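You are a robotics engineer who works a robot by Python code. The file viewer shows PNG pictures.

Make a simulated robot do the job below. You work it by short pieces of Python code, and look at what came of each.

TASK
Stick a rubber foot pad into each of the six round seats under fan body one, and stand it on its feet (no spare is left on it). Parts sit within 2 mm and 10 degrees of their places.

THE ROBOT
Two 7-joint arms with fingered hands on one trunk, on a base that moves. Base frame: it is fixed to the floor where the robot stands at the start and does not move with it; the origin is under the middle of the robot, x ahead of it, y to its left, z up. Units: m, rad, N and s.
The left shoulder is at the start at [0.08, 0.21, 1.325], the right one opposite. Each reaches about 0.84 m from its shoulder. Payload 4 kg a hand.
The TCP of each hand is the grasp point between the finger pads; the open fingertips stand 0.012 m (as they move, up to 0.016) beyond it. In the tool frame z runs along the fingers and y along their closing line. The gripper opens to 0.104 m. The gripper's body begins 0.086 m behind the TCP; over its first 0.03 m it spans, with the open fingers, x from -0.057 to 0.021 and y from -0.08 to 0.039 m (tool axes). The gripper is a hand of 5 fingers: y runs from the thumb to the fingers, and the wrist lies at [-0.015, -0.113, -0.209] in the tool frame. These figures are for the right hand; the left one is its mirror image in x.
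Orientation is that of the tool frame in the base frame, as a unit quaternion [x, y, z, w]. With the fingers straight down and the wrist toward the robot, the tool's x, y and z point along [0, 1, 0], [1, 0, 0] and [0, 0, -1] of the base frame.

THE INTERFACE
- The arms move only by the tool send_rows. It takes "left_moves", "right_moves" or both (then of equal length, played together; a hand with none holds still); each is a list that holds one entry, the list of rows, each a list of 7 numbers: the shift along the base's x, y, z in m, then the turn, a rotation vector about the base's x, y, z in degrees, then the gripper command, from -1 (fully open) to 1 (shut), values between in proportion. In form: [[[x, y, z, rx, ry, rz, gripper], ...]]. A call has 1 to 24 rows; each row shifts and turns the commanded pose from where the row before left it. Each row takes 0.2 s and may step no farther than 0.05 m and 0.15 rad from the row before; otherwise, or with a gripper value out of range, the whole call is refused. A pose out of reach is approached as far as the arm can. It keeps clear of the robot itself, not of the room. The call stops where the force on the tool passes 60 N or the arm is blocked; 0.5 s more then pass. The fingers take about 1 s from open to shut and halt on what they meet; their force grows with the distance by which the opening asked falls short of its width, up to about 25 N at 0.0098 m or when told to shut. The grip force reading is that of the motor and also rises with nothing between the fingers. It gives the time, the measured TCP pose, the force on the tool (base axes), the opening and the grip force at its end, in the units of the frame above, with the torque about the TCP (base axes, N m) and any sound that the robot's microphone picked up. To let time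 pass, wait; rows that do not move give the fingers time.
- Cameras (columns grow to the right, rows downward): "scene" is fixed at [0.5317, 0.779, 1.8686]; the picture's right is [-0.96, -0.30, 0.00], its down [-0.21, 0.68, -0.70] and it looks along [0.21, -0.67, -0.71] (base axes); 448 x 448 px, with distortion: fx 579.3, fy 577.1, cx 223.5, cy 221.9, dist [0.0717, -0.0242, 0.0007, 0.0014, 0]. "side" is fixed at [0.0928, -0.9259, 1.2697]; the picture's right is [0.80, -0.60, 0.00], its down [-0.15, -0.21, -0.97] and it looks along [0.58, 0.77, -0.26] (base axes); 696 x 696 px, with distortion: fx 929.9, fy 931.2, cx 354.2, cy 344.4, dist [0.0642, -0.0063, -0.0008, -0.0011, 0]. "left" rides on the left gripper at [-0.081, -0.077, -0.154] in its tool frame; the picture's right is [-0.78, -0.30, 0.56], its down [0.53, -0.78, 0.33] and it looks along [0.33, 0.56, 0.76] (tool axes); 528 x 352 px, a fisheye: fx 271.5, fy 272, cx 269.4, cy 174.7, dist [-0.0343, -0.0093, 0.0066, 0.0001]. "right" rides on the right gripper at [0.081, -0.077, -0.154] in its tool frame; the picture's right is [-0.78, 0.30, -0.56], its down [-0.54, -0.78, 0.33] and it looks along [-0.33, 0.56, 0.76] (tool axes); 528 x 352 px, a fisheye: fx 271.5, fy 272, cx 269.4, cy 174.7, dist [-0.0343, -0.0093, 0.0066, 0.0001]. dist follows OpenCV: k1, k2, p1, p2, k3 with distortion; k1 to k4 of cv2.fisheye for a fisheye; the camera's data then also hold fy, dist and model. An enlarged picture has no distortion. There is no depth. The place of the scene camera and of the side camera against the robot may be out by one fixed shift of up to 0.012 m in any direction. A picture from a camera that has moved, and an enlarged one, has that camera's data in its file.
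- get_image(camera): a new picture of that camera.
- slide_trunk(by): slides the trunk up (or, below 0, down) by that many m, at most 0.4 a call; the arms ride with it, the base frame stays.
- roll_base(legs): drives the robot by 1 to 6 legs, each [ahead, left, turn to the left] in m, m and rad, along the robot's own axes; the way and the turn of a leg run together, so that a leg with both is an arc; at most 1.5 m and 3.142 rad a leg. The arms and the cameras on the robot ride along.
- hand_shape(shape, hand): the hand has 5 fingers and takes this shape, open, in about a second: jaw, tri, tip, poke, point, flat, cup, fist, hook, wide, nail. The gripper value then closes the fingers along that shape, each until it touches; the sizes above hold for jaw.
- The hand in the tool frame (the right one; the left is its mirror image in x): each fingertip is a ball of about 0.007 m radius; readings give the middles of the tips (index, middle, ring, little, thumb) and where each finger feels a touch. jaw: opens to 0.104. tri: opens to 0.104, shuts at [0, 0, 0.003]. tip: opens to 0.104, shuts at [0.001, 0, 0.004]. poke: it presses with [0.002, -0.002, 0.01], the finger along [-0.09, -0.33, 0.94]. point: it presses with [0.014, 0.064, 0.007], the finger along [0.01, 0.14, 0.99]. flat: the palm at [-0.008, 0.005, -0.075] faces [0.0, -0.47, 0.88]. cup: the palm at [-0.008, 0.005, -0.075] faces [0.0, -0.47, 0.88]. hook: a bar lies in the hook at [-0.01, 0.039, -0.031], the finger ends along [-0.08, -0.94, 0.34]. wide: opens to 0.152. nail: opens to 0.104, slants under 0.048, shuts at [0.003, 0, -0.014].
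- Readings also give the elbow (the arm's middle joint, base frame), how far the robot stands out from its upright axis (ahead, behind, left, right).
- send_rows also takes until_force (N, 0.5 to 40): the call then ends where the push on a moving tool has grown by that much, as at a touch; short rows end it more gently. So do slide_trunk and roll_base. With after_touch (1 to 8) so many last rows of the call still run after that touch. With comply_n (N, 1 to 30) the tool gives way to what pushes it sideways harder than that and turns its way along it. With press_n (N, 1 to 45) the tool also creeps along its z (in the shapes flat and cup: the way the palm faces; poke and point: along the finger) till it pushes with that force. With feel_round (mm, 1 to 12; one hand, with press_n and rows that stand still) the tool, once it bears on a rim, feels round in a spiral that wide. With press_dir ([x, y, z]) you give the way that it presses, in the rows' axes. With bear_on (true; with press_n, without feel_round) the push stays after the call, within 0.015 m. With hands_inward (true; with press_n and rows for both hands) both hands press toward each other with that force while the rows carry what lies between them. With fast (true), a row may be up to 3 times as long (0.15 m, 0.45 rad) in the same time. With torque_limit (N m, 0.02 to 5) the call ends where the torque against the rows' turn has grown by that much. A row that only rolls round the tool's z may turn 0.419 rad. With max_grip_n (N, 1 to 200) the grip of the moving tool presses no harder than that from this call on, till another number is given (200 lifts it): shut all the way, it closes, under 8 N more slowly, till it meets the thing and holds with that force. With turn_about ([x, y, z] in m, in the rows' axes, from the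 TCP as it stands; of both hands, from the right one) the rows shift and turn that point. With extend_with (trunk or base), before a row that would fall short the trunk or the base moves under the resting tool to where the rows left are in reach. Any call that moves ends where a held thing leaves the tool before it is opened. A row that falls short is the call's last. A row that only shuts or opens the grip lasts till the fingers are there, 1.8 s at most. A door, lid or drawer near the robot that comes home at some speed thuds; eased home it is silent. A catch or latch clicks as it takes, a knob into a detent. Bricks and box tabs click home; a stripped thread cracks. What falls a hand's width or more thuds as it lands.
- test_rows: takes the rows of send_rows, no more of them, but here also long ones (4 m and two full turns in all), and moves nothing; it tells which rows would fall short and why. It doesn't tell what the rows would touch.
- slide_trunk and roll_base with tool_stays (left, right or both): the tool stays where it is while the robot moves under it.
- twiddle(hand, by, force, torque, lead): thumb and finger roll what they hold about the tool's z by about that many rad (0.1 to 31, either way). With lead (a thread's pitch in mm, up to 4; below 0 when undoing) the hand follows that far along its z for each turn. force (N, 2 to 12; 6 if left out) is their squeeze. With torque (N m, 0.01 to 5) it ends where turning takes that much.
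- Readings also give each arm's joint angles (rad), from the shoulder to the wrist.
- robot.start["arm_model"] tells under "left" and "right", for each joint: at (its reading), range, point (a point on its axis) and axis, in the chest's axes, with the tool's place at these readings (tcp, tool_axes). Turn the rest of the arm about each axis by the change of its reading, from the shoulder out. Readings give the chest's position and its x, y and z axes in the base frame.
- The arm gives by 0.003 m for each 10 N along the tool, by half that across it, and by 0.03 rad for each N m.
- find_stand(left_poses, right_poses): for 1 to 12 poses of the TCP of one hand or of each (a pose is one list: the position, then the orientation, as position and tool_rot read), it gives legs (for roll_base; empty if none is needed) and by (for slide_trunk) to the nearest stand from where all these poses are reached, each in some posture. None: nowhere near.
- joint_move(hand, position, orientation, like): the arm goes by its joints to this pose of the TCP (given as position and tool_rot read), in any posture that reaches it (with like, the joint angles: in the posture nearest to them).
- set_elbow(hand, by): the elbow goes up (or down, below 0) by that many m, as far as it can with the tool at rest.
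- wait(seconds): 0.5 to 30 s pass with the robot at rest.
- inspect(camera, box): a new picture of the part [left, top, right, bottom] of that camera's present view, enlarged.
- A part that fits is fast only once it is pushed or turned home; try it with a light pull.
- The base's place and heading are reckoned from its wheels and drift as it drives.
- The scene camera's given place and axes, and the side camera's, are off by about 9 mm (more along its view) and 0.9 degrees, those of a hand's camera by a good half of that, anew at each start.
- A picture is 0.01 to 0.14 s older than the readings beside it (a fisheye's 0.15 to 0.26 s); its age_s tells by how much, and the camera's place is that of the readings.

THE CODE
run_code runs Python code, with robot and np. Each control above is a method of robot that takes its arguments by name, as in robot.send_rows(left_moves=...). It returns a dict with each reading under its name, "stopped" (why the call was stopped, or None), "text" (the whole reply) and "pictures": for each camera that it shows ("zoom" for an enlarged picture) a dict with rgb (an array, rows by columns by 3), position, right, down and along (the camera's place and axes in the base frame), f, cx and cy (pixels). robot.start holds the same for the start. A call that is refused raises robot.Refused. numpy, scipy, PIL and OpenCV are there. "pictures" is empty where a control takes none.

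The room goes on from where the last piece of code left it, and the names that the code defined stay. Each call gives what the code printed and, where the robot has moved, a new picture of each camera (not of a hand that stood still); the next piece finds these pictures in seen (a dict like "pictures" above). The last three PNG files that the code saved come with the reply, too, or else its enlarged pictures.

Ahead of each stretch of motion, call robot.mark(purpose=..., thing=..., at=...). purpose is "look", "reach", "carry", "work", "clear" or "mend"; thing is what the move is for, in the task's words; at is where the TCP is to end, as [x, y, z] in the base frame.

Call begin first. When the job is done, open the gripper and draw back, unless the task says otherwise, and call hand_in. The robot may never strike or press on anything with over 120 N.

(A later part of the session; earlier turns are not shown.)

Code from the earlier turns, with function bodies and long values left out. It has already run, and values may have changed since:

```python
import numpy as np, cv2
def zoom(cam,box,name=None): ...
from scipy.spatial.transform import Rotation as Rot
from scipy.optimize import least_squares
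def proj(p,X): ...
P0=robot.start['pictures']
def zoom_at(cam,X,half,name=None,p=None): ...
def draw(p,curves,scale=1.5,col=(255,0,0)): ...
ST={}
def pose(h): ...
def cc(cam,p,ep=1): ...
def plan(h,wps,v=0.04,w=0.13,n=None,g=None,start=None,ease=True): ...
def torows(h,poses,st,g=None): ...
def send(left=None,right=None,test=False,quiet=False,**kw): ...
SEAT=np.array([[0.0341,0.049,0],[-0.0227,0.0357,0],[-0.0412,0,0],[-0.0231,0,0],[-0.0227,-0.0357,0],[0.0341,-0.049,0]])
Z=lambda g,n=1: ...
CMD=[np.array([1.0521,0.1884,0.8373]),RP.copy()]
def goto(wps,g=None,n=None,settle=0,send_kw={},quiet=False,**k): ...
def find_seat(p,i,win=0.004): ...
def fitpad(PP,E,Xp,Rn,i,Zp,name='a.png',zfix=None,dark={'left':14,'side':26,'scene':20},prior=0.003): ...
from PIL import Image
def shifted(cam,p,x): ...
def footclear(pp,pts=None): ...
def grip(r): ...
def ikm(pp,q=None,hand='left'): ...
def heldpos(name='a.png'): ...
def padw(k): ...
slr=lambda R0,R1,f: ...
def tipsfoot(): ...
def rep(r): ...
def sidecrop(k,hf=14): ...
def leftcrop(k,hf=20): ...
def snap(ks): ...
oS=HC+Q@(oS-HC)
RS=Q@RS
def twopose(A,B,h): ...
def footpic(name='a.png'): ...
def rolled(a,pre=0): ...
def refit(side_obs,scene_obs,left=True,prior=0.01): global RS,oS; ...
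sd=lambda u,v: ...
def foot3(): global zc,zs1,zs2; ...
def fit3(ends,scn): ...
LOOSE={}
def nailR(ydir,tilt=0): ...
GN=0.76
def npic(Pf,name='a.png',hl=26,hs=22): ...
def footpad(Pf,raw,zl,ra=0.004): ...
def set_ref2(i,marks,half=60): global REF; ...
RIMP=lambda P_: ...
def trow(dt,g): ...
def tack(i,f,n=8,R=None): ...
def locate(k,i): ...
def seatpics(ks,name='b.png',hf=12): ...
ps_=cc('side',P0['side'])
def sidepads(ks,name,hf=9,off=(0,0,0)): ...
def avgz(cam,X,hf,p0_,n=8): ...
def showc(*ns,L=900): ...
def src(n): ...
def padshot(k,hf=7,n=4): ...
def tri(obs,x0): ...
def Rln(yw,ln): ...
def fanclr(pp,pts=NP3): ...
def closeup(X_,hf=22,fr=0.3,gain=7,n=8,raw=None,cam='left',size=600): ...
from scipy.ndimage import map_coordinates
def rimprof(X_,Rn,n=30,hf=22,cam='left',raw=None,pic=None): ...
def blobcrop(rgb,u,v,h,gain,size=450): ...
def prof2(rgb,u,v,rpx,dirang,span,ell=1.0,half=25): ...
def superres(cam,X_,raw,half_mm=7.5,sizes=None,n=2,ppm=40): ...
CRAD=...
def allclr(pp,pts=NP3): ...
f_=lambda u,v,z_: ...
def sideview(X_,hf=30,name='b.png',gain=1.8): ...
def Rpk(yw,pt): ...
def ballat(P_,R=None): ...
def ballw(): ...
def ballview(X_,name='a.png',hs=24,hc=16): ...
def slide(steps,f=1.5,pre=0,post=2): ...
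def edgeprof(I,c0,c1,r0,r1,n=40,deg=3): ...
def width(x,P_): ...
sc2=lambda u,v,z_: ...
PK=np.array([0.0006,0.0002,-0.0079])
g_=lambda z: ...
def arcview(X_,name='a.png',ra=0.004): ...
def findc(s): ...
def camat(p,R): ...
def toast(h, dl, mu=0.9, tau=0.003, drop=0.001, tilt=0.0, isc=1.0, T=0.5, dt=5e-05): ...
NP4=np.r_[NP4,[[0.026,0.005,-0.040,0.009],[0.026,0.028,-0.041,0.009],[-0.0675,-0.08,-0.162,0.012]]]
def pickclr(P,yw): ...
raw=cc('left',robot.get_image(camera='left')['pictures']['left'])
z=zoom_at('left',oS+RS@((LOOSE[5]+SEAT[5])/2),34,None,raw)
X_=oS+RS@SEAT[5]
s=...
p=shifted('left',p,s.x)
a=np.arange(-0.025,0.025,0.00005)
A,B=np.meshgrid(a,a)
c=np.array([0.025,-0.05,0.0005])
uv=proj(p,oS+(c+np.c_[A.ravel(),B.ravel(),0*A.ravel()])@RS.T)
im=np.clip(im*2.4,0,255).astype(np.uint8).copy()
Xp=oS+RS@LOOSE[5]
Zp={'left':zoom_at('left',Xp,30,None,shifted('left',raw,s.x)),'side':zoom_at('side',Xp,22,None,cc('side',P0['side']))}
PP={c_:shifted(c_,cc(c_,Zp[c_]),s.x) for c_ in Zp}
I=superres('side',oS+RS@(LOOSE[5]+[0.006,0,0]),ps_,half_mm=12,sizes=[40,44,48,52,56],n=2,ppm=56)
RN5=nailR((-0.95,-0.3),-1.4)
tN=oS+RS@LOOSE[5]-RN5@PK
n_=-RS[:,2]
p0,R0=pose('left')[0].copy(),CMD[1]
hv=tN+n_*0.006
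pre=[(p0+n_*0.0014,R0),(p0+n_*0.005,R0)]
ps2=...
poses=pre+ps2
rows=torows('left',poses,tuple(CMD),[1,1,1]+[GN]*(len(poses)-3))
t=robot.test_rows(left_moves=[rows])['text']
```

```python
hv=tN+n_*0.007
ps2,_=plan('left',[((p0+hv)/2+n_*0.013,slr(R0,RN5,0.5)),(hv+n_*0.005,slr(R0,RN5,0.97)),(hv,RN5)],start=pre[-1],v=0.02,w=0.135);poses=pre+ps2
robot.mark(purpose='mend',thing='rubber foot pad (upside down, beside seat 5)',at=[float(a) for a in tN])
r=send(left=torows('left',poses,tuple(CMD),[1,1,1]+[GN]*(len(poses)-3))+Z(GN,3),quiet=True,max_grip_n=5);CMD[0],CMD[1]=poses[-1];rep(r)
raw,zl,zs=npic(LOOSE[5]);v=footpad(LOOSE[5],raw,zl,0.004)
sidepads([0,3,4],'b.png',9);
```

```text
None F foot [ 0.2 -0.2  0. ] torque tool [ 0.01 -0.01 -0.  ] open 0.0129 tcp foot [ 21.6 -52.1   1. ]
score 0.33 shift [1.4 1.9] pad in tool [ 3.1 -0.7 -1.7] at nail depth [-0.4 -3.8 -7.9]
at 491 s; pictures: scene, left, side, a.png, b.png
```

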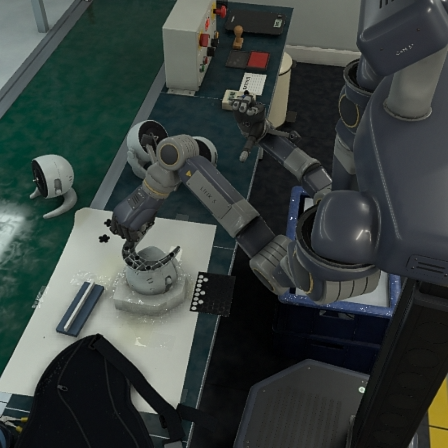

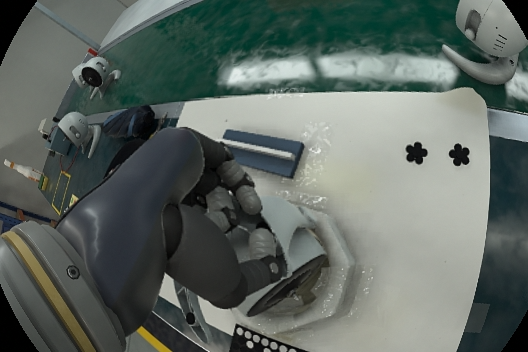

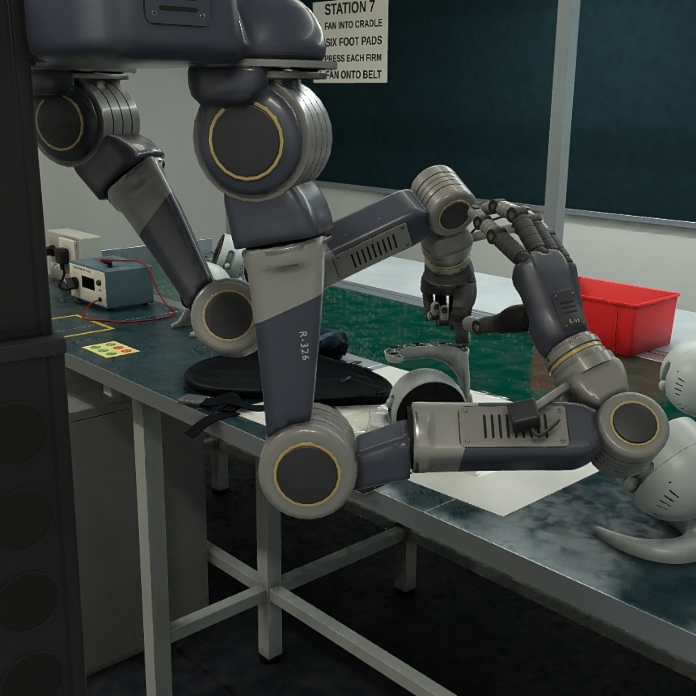

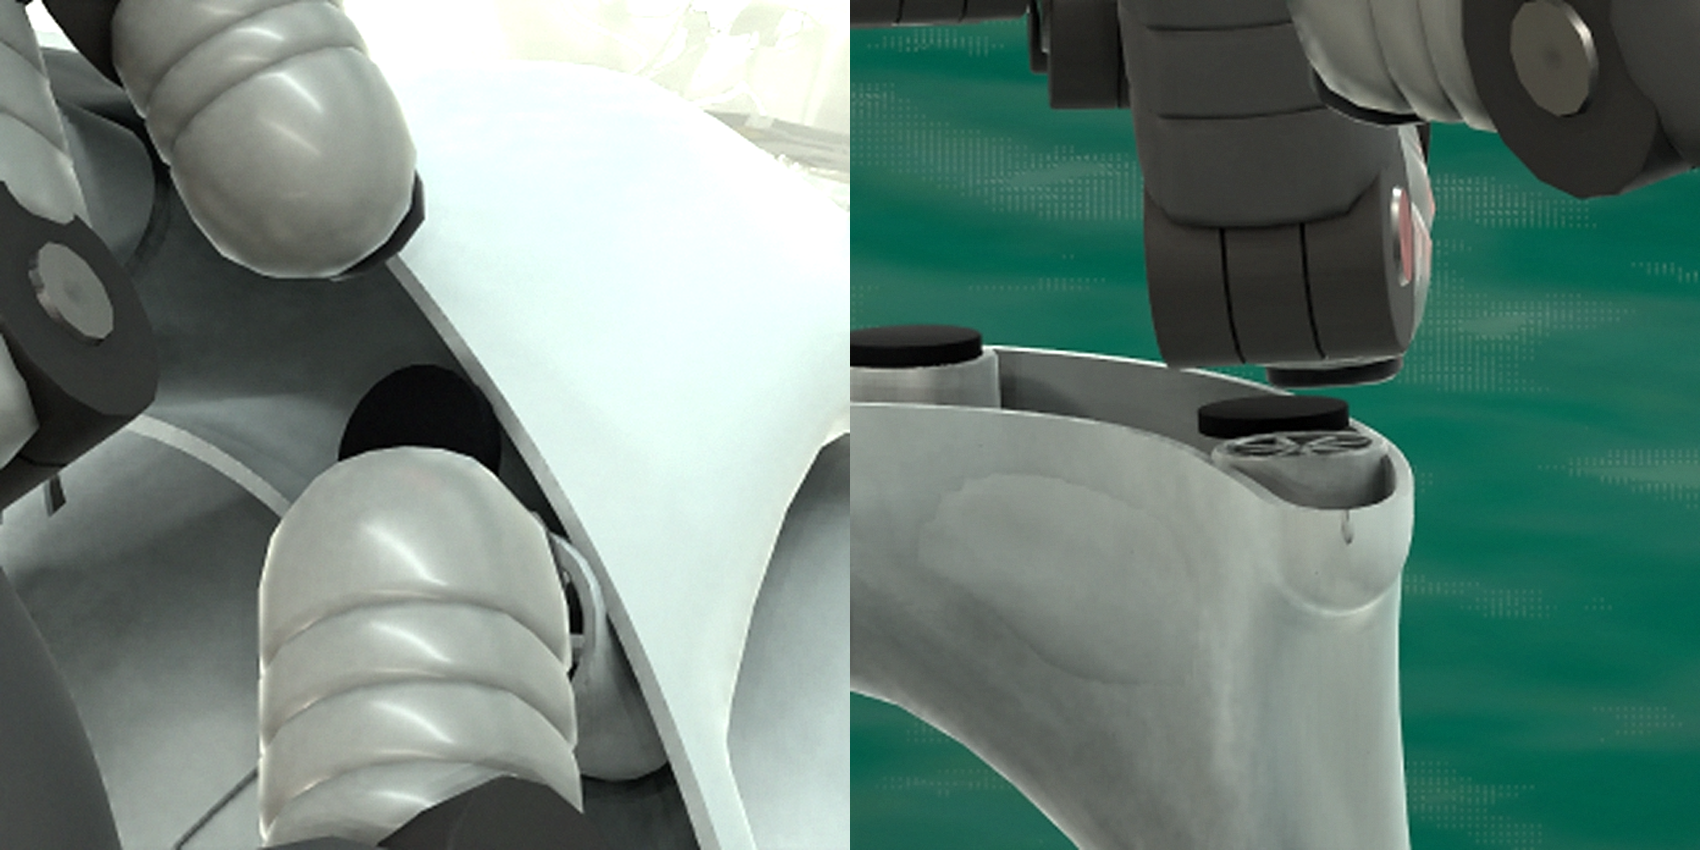

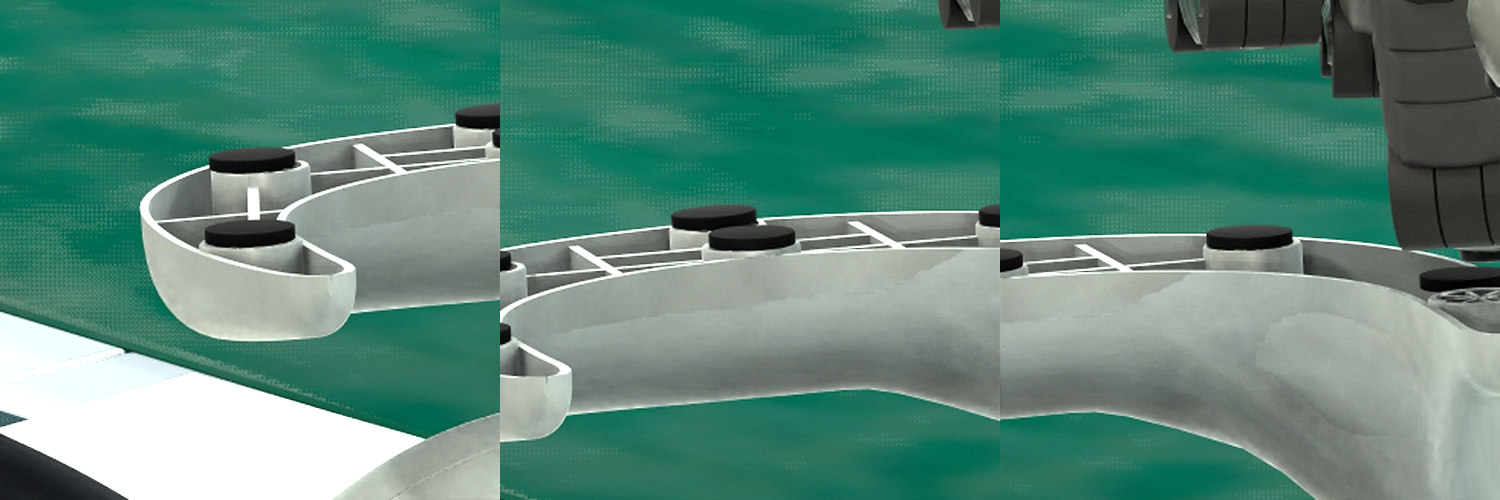

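```python
dd_=v[:2]-[0.0008,0.0]
r=goto([(CMD[0]+RN5@np.r_[dd_,0.003],RN5),(CMD[0]+RN5@np.r_[dd_,0.0052],RN5)],g=GN,n=3,settle=1,quiet=True)
r=send(left=Z(GN,6),press_n=2.0,bear_on=True,quiet=True);rep(r)
raw,zl,zs=npic(LOOSE[5]);v=footpad(LOOSE[5],raw,zl,0.004)
```

```text
None F foot [ 0.5 -0.2 -1.9] torque tool [0.04 0.04 0.  ] open 0.013 tcp foot [ 21.9 -50.    7.1]
  touch foot [ 35.7 -48.5   1. ]
score 0.51 shift [1.6 0.1] pad in tool [ 1.2 -0.2 -7.6] at nail depth [ 1.1 -0.3 -7.9]
at 494 s; pictures: scene, left, side, a.png
```

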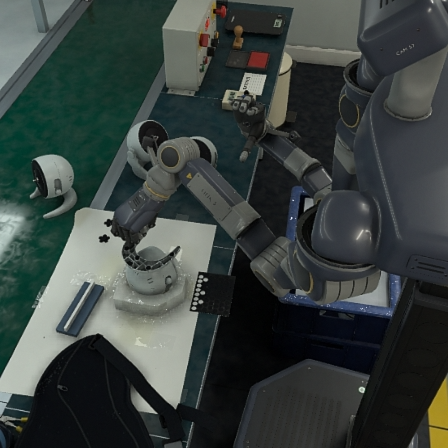

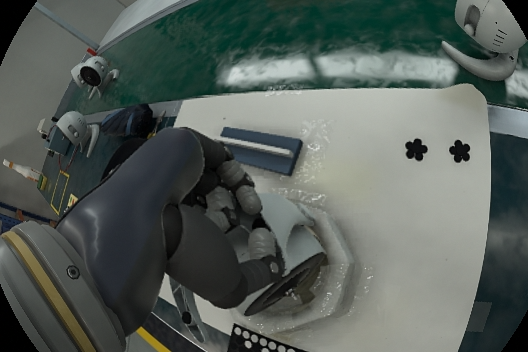

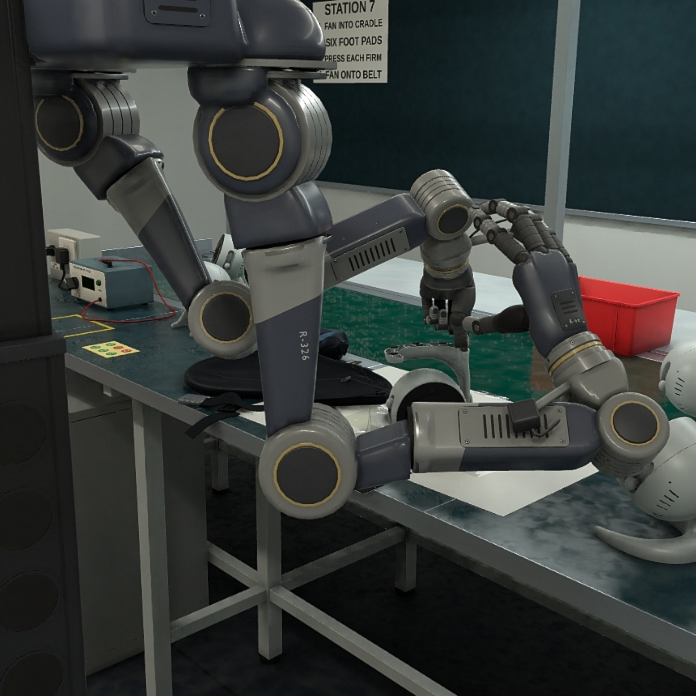

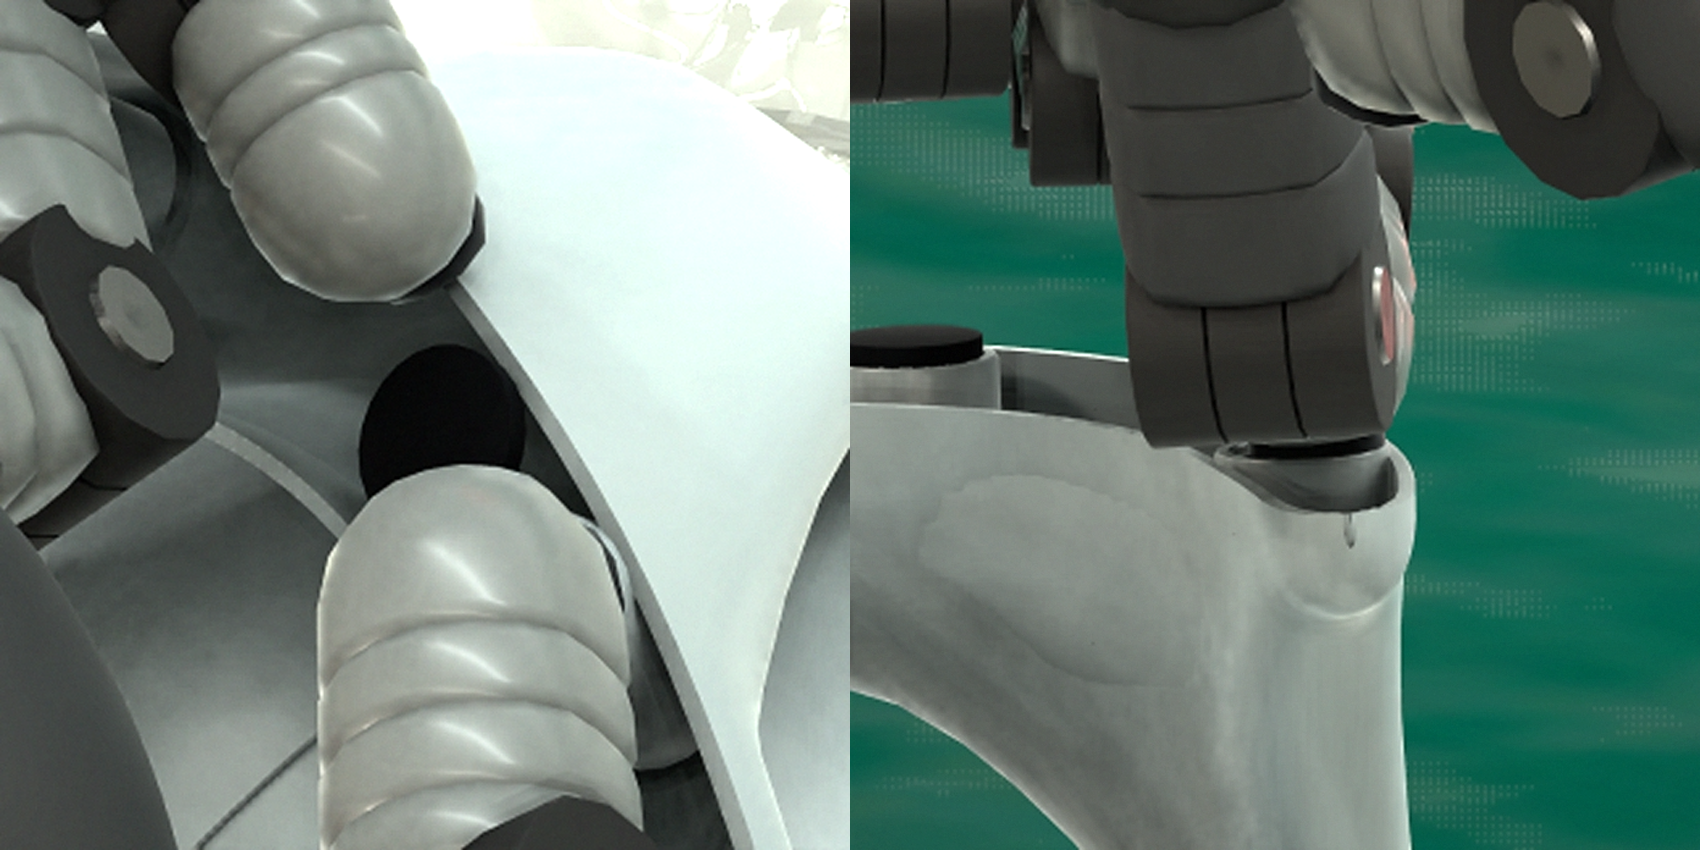

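```python
R6=nailR((-0.95,-0.3),-2.9);rv=np.degrees(Rot.from_matrix(R6@RN5.T).as_rotvec());d=RN5@np.array([0.0003,-0.0001,0.0003])
r=send(left=[[*map(float,d),*map(float,rv),GN]]+Z(GN,4),press_n=2.4,bear_on=True,quiet=True);CMD[1]=R6;rep(r)
raw,zl,zs=npic(LOOSE[5]);v=footpad(LOOSE[5],raw,zl);print(r['left_fingertips'])
```

```text
None F foot [ 0.5 -0.2 -2.3] torque tool [ 0.03 -0.06  0.02] open 0.013 tcp foot [ 22.  -50.    6.8]
  touch foot [ 37.5 -48.3   0.9]
score 0.51 shift [ 1.7 -0.2] pad in tool [ 1.  -1.1 -6.9] at nail depth [ 0.4 -1.6 -7.9]
[[-0.0029, 0.0137, -0.0147], [0.0091, -0.0044, -0.0486], [0.0248, -0.0075, -0.0561], [0.0358, -0.0078, -0.062], [-0.0034, -0.0157, -0.0152]]
at 495 s; pictures: scene, side, a.png
```

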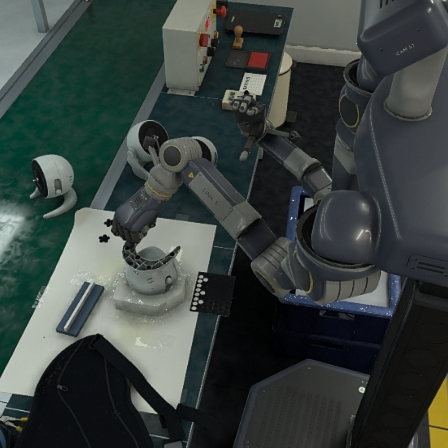

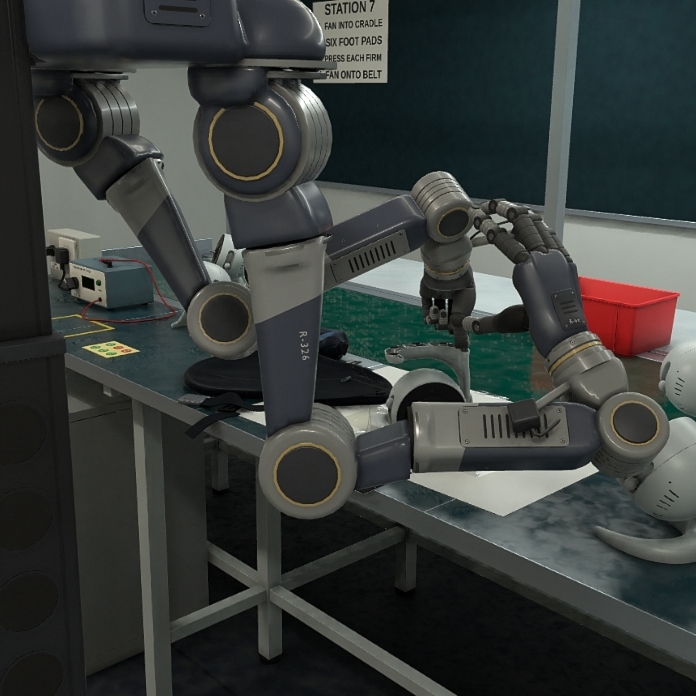

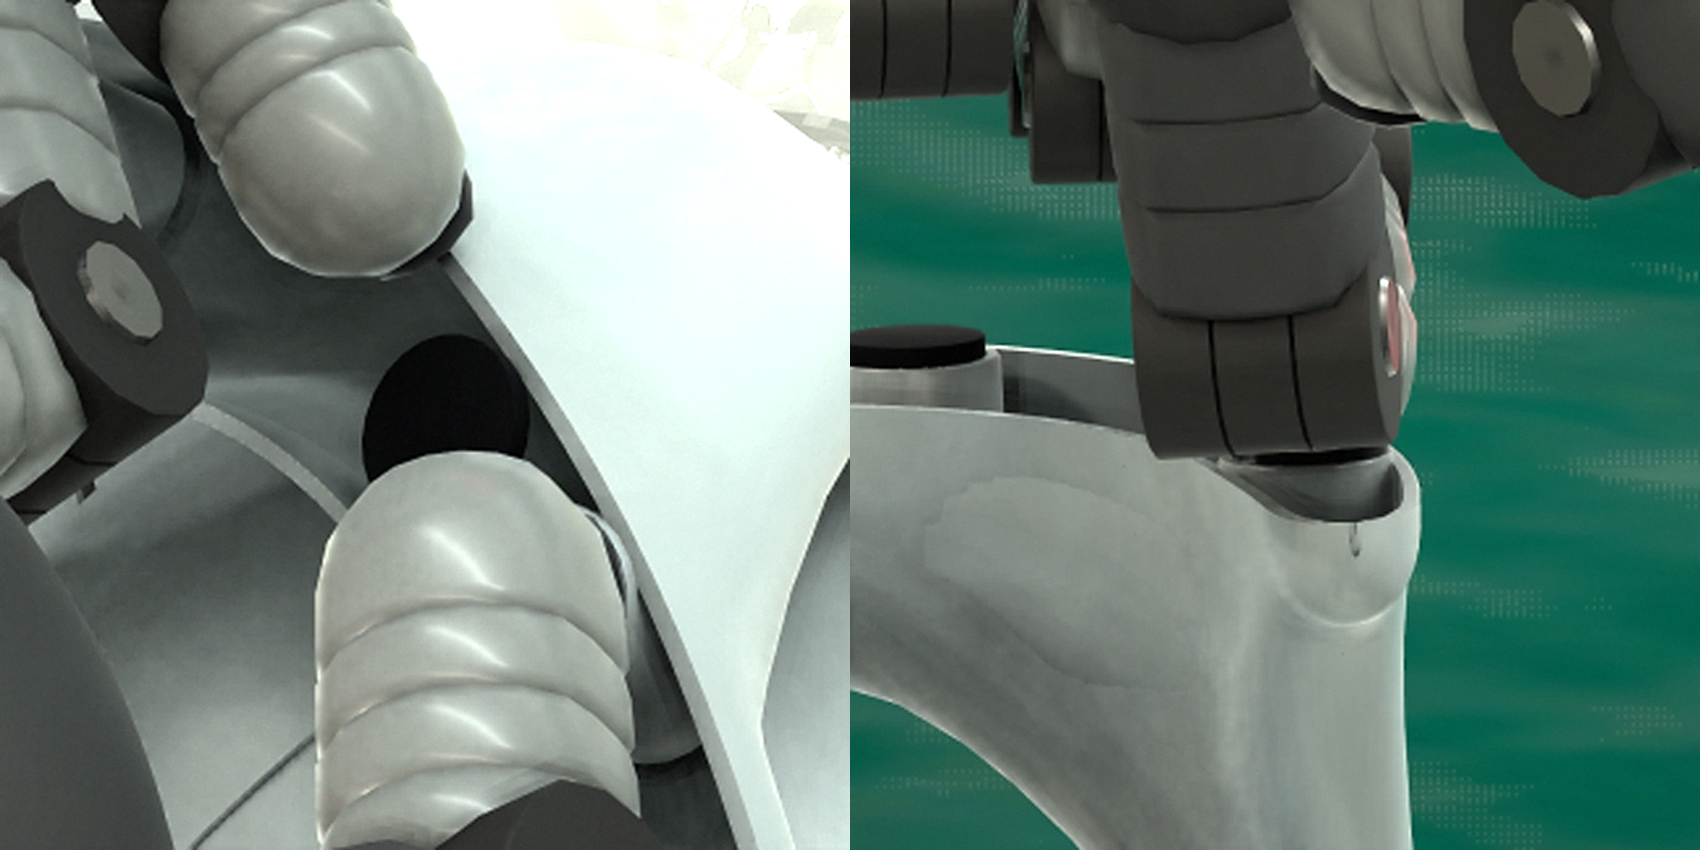

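```python
R7=nailR((-0.95,-0.3),0.7);rv=np.degrees(Rot.from_matrix(R7@R6.T).as_rotvec())
d=RN5@np.array([0.0002,-0.0012,0.0])
r=send(left=trow((0,0,-0.0012),GN)+[[*map(float,d),*map(float,rv),GN]]+Z(GN,1),quiet=True);CMD[1]=R7
r=send(left=Z(GN,6),press_n=2.2,bear_on=True,quiet=True);rep(r)
raw,zl,zs=npic(LOOSE[5]);v=footpad(LOOSE[5]+[0,0,0.0005],raw,zl);print(r['left_fingertips'])
```

```text
None F foot [ 0.5  0.1 -1.5] torque tool [-0.02  0.01 -0.01] open 0.0124 tcp foot [ 23.2 -50.3   7.3]
  touch foot [ 11.5 -56.1   0.6]
  touch foot [ 34.9 -47.9   0.4]
score 0.5 shift [1.  1.9] pad in tool [ 1.7 -0.2 -7.4] at nail depth [ 1.5 -0.4 -7.9]
[[-0.003, 0.0129, -0.0133], [0.0091, -0.0044, -0.0486], [0.0248, -0.0075, -0.0561], [0.0358, -0.0078, -0.062], [-0.0033, -0.0137, -0.0153]]
at 498 s; pictures: scene, left, side, a.png
```

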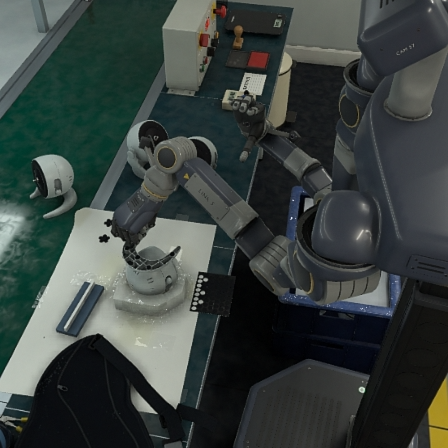

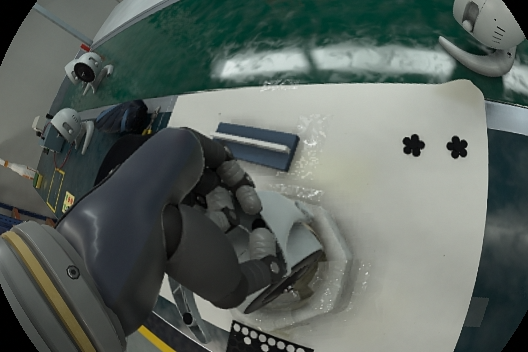

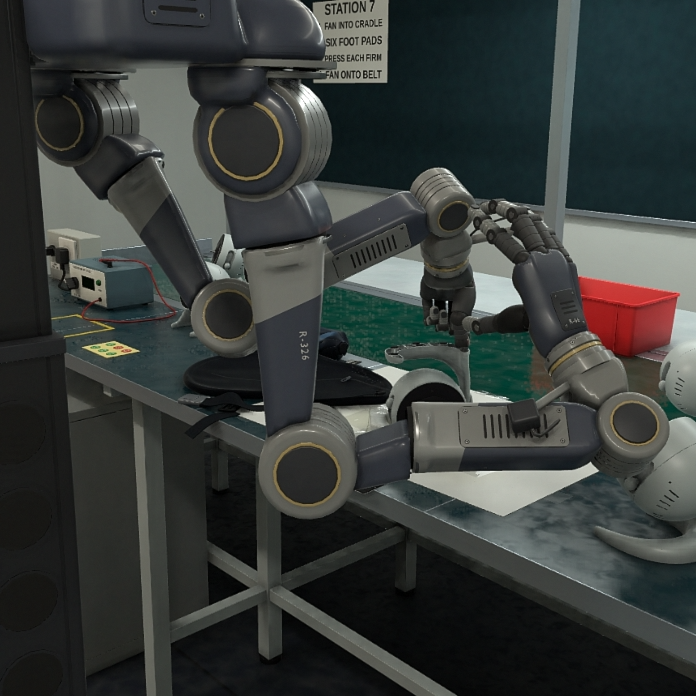

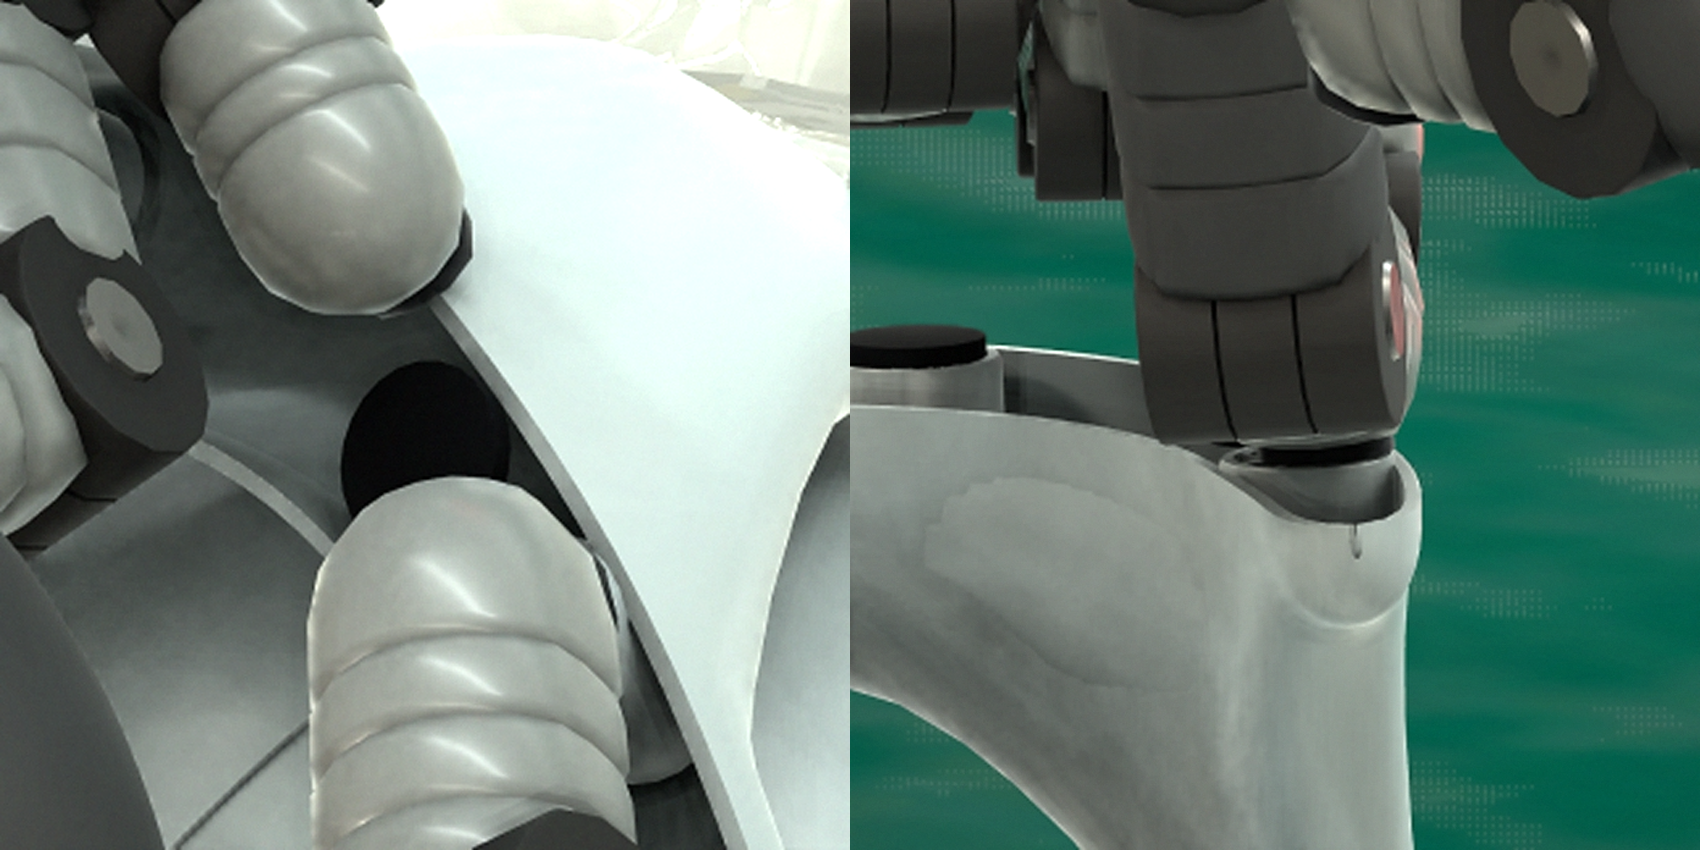

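```python
r=send(left=trow((0.0007,-0.0002,0),GN)+Z(GN,2),press_n=2.3,bear_on=True,quiet=True);rep(r)
raw,zl,zs=npic(LOOSE[5],'b.png');v=footpad(LOOSE[5]+[0,0,0.0005],raw,zl);T_=r.get('left_touch') or [None]*5
if T_[0] and T_[4] and -0.0003<v[0]<0.0018:
    r=send(left=Z(1.0,5),max_grip_n=5,press_n=2.3,quiet=True);rep(r);grip(r)
    raw,zl,zs=npic(LOOSE[5]);h1=heldpos(None)
```

```text
None F foot [ 0.6 -0.9 -2.8] torque tool [-0.02  0.01  0.03] open 0.0128 tcp foot [ 22.1 -48.4   7.5]
  touch foot [  9.1 -54.7   0.9]
  touch foot [ 33.2 -46.4   0.5]
score 0.46 shift [0.3 2.4] pad in tool [ 1.4 -0.1 -6.9] at nail depth [ 0.8 -0.6 -7.9]
None F foot [-0.   0.1 -2.1] torque tool [-0.02 -0.05 -0.01] open 0.0061 tcp foot [ 23.1 -48.1   7.8]
  touch foot [ 17.7 -53.5   0.5]
  touch foot [ 30.4 -48.6  -0. ]
None 0.0061 4.9 [[-0.0035, 0.0067, -0.0074], None, None, None, [-0.0027, -0.0069, -0.0078]] [-0.5, 1.1, 0.6] [-0.004, 0.0082, -0.014] [-0.0033, -0.0121, -0.0159] [ 0.9568 -0.0113  0.9173]
held pad score 0.42 tool xy mm [-1.84 -0.88]
at 500 s; pictures: scene, left, side, b.png, a.png
```

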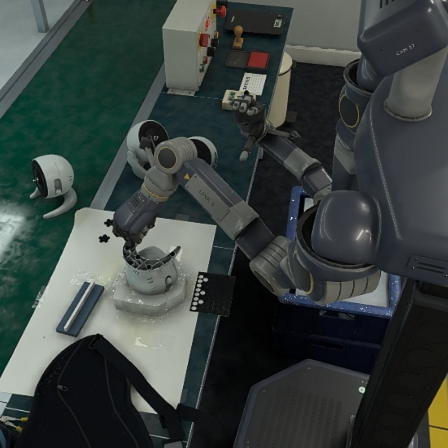

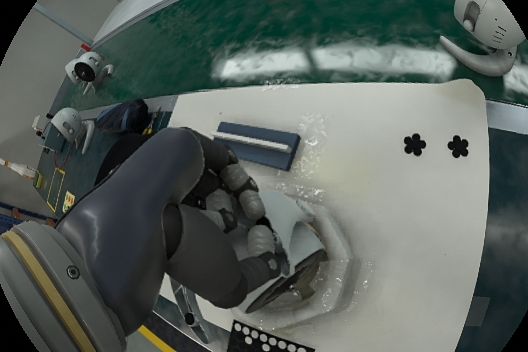

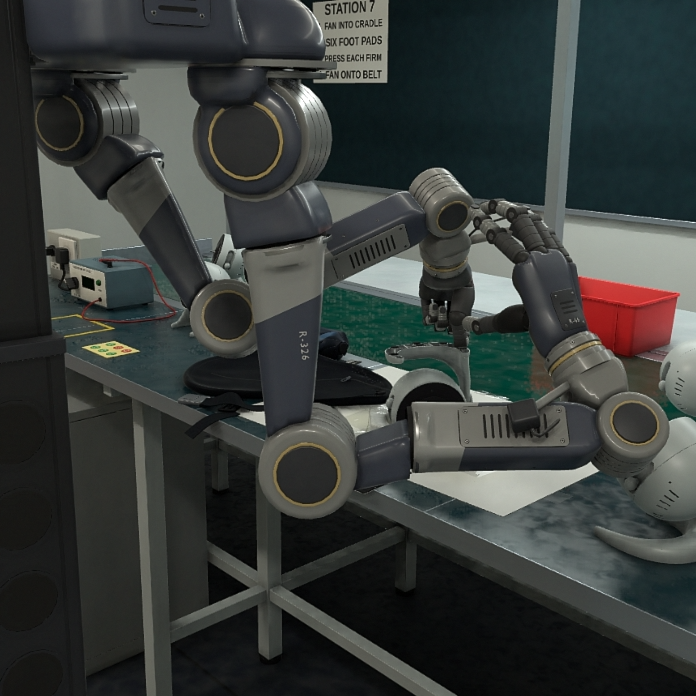

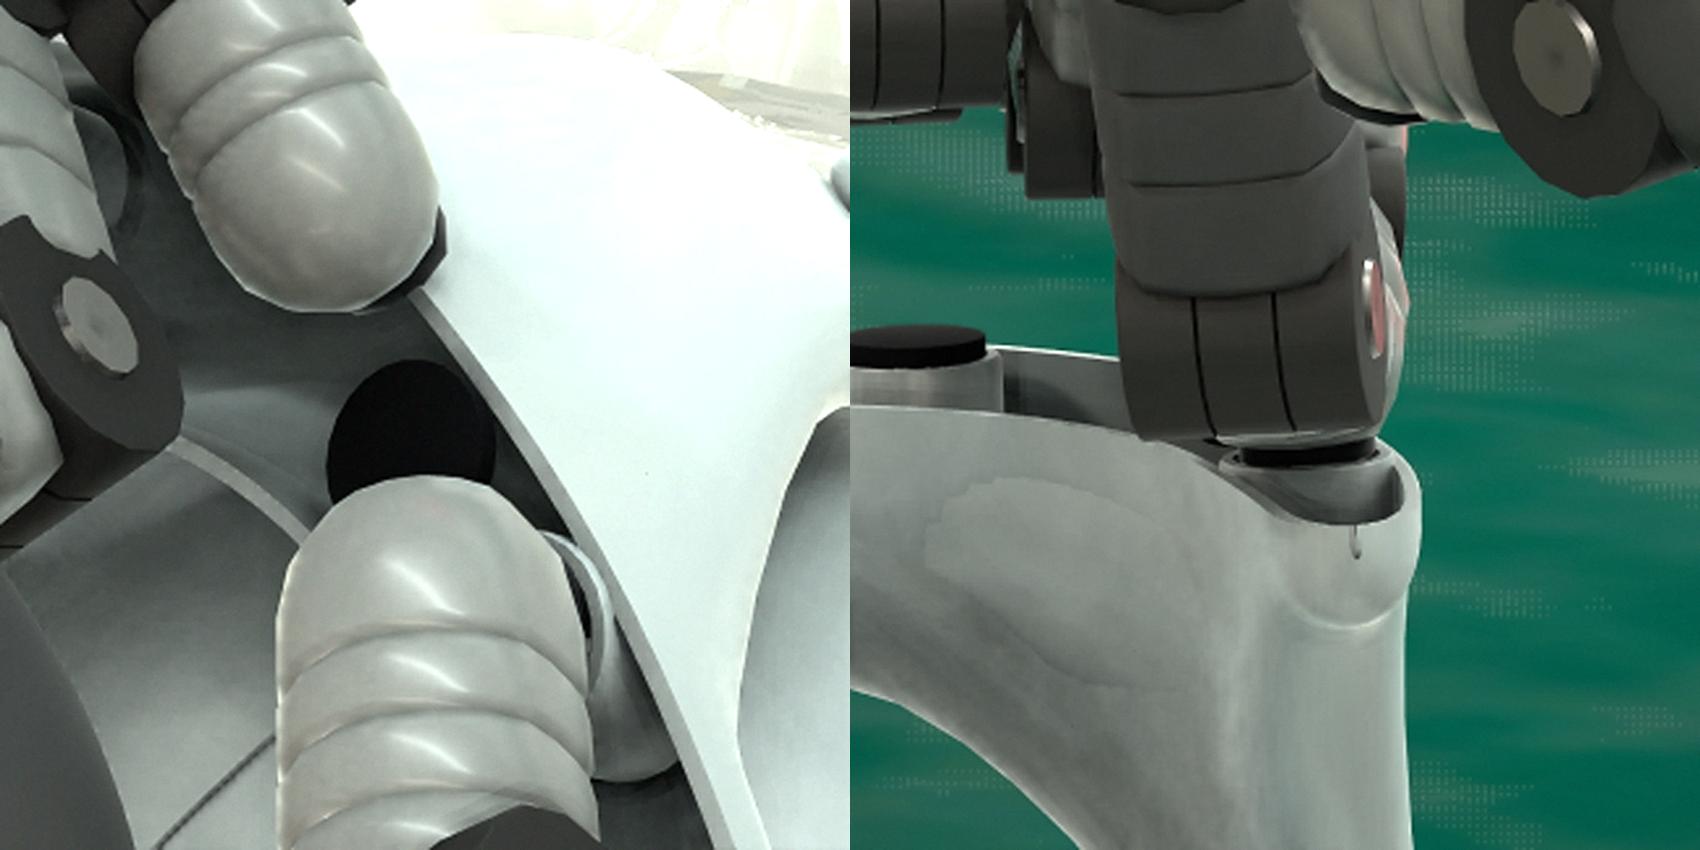

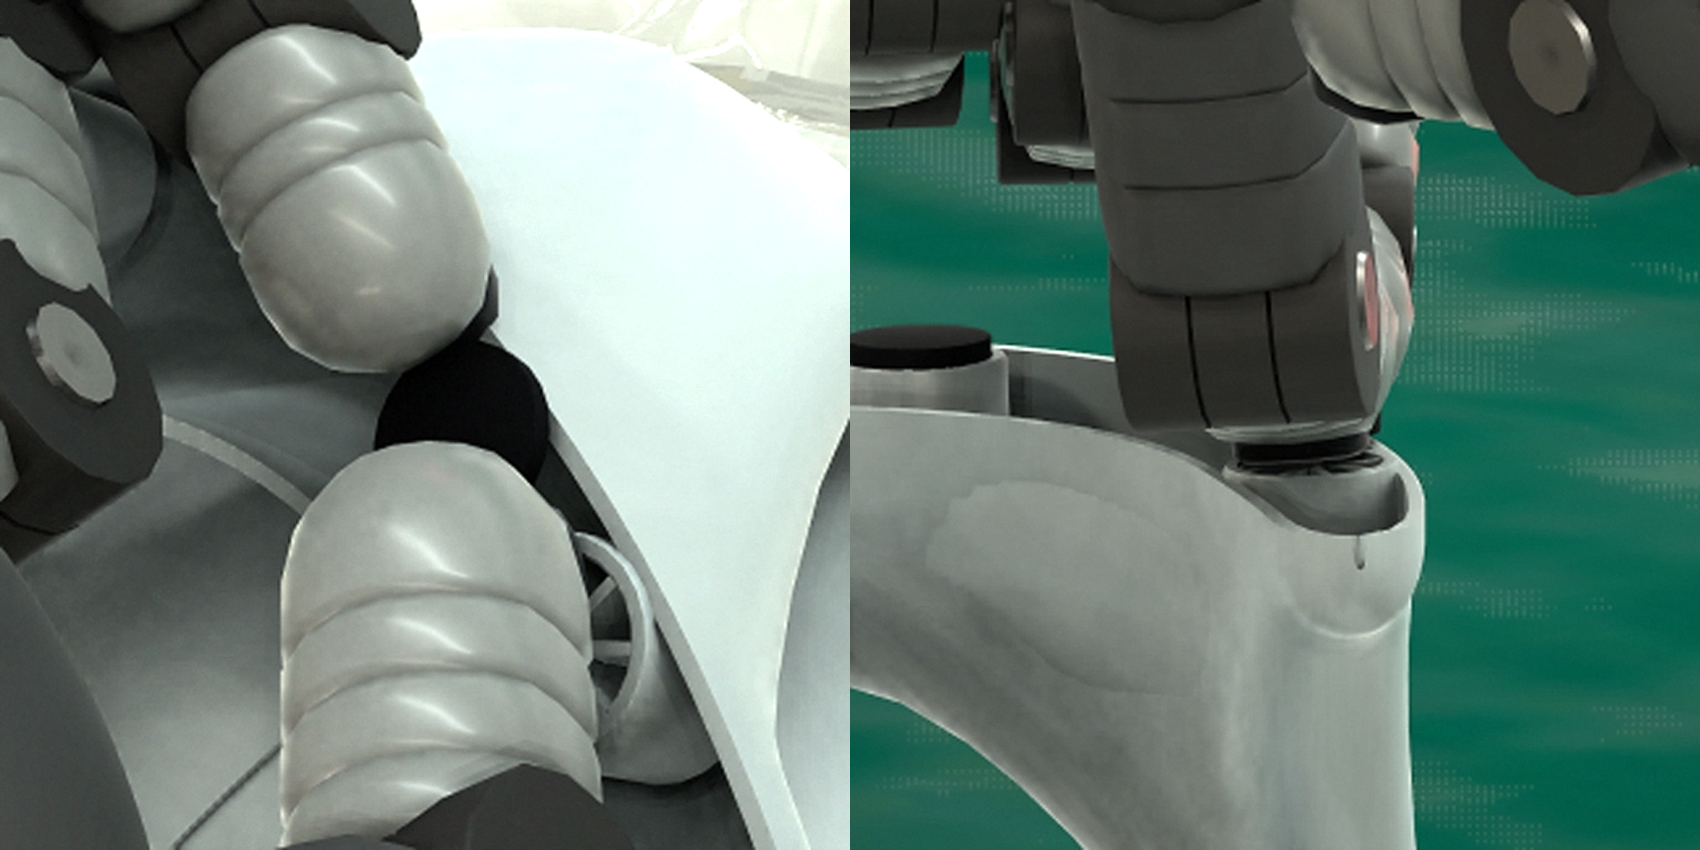

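```python
CMD[0],CMD[1]=pose('left')[0].copy(),R7;n_=-RS[:,2]
robot.mark(purpose='mend',thing='rubber foot pad (upside down: to the cradle edge, to turn it over)',at=[0.875,0.093,0.816])
poses=[(CMD[0]+n_*d,R7) for d in(0.0015,0.0035,0.0075,0.012)]
r=send(left=torows('left',poses,tuple(CMD),1)+Z(1,3),quiet=True,max_grip_n=5);CMD[0],CMD[1]=poses[-1];grip(r)
h1=heldpos()
zs=zoom('scene',[150,275,200,325]);ps=cc('scene',zs);q=dict(ps);q['rgb']=np.clip(zs['rgb']*1.4,0,255).astype(np.uint8)
E=np.array([[*(CRAD[i]*(1-f)+CRAD[i+1]*f),0.822] for i in range(3) for f in np.linspace(0,1,12)])
Image.fromarray(draw(q,[E],scale=1000/zs['rgb'].shape[0])).save('b.png')
```

```text
None 0.0046 2.7 [[-0.0043, 0.0031, -0.0071], None, None, None, [-0.0026, -0.0071, -0.0067]] [-0.4, -0.2, 0.5] [-0.0038, 0.0099, -0.0135] [-0.0027, -0.0121, -0.0157] [ 0.9582 -0.0094  0.929 ]
held pad score 0.28 tool xy mm [-2.12 -1.44]
at 502 s; pictures: scene, left, side, a.png, b.png
```

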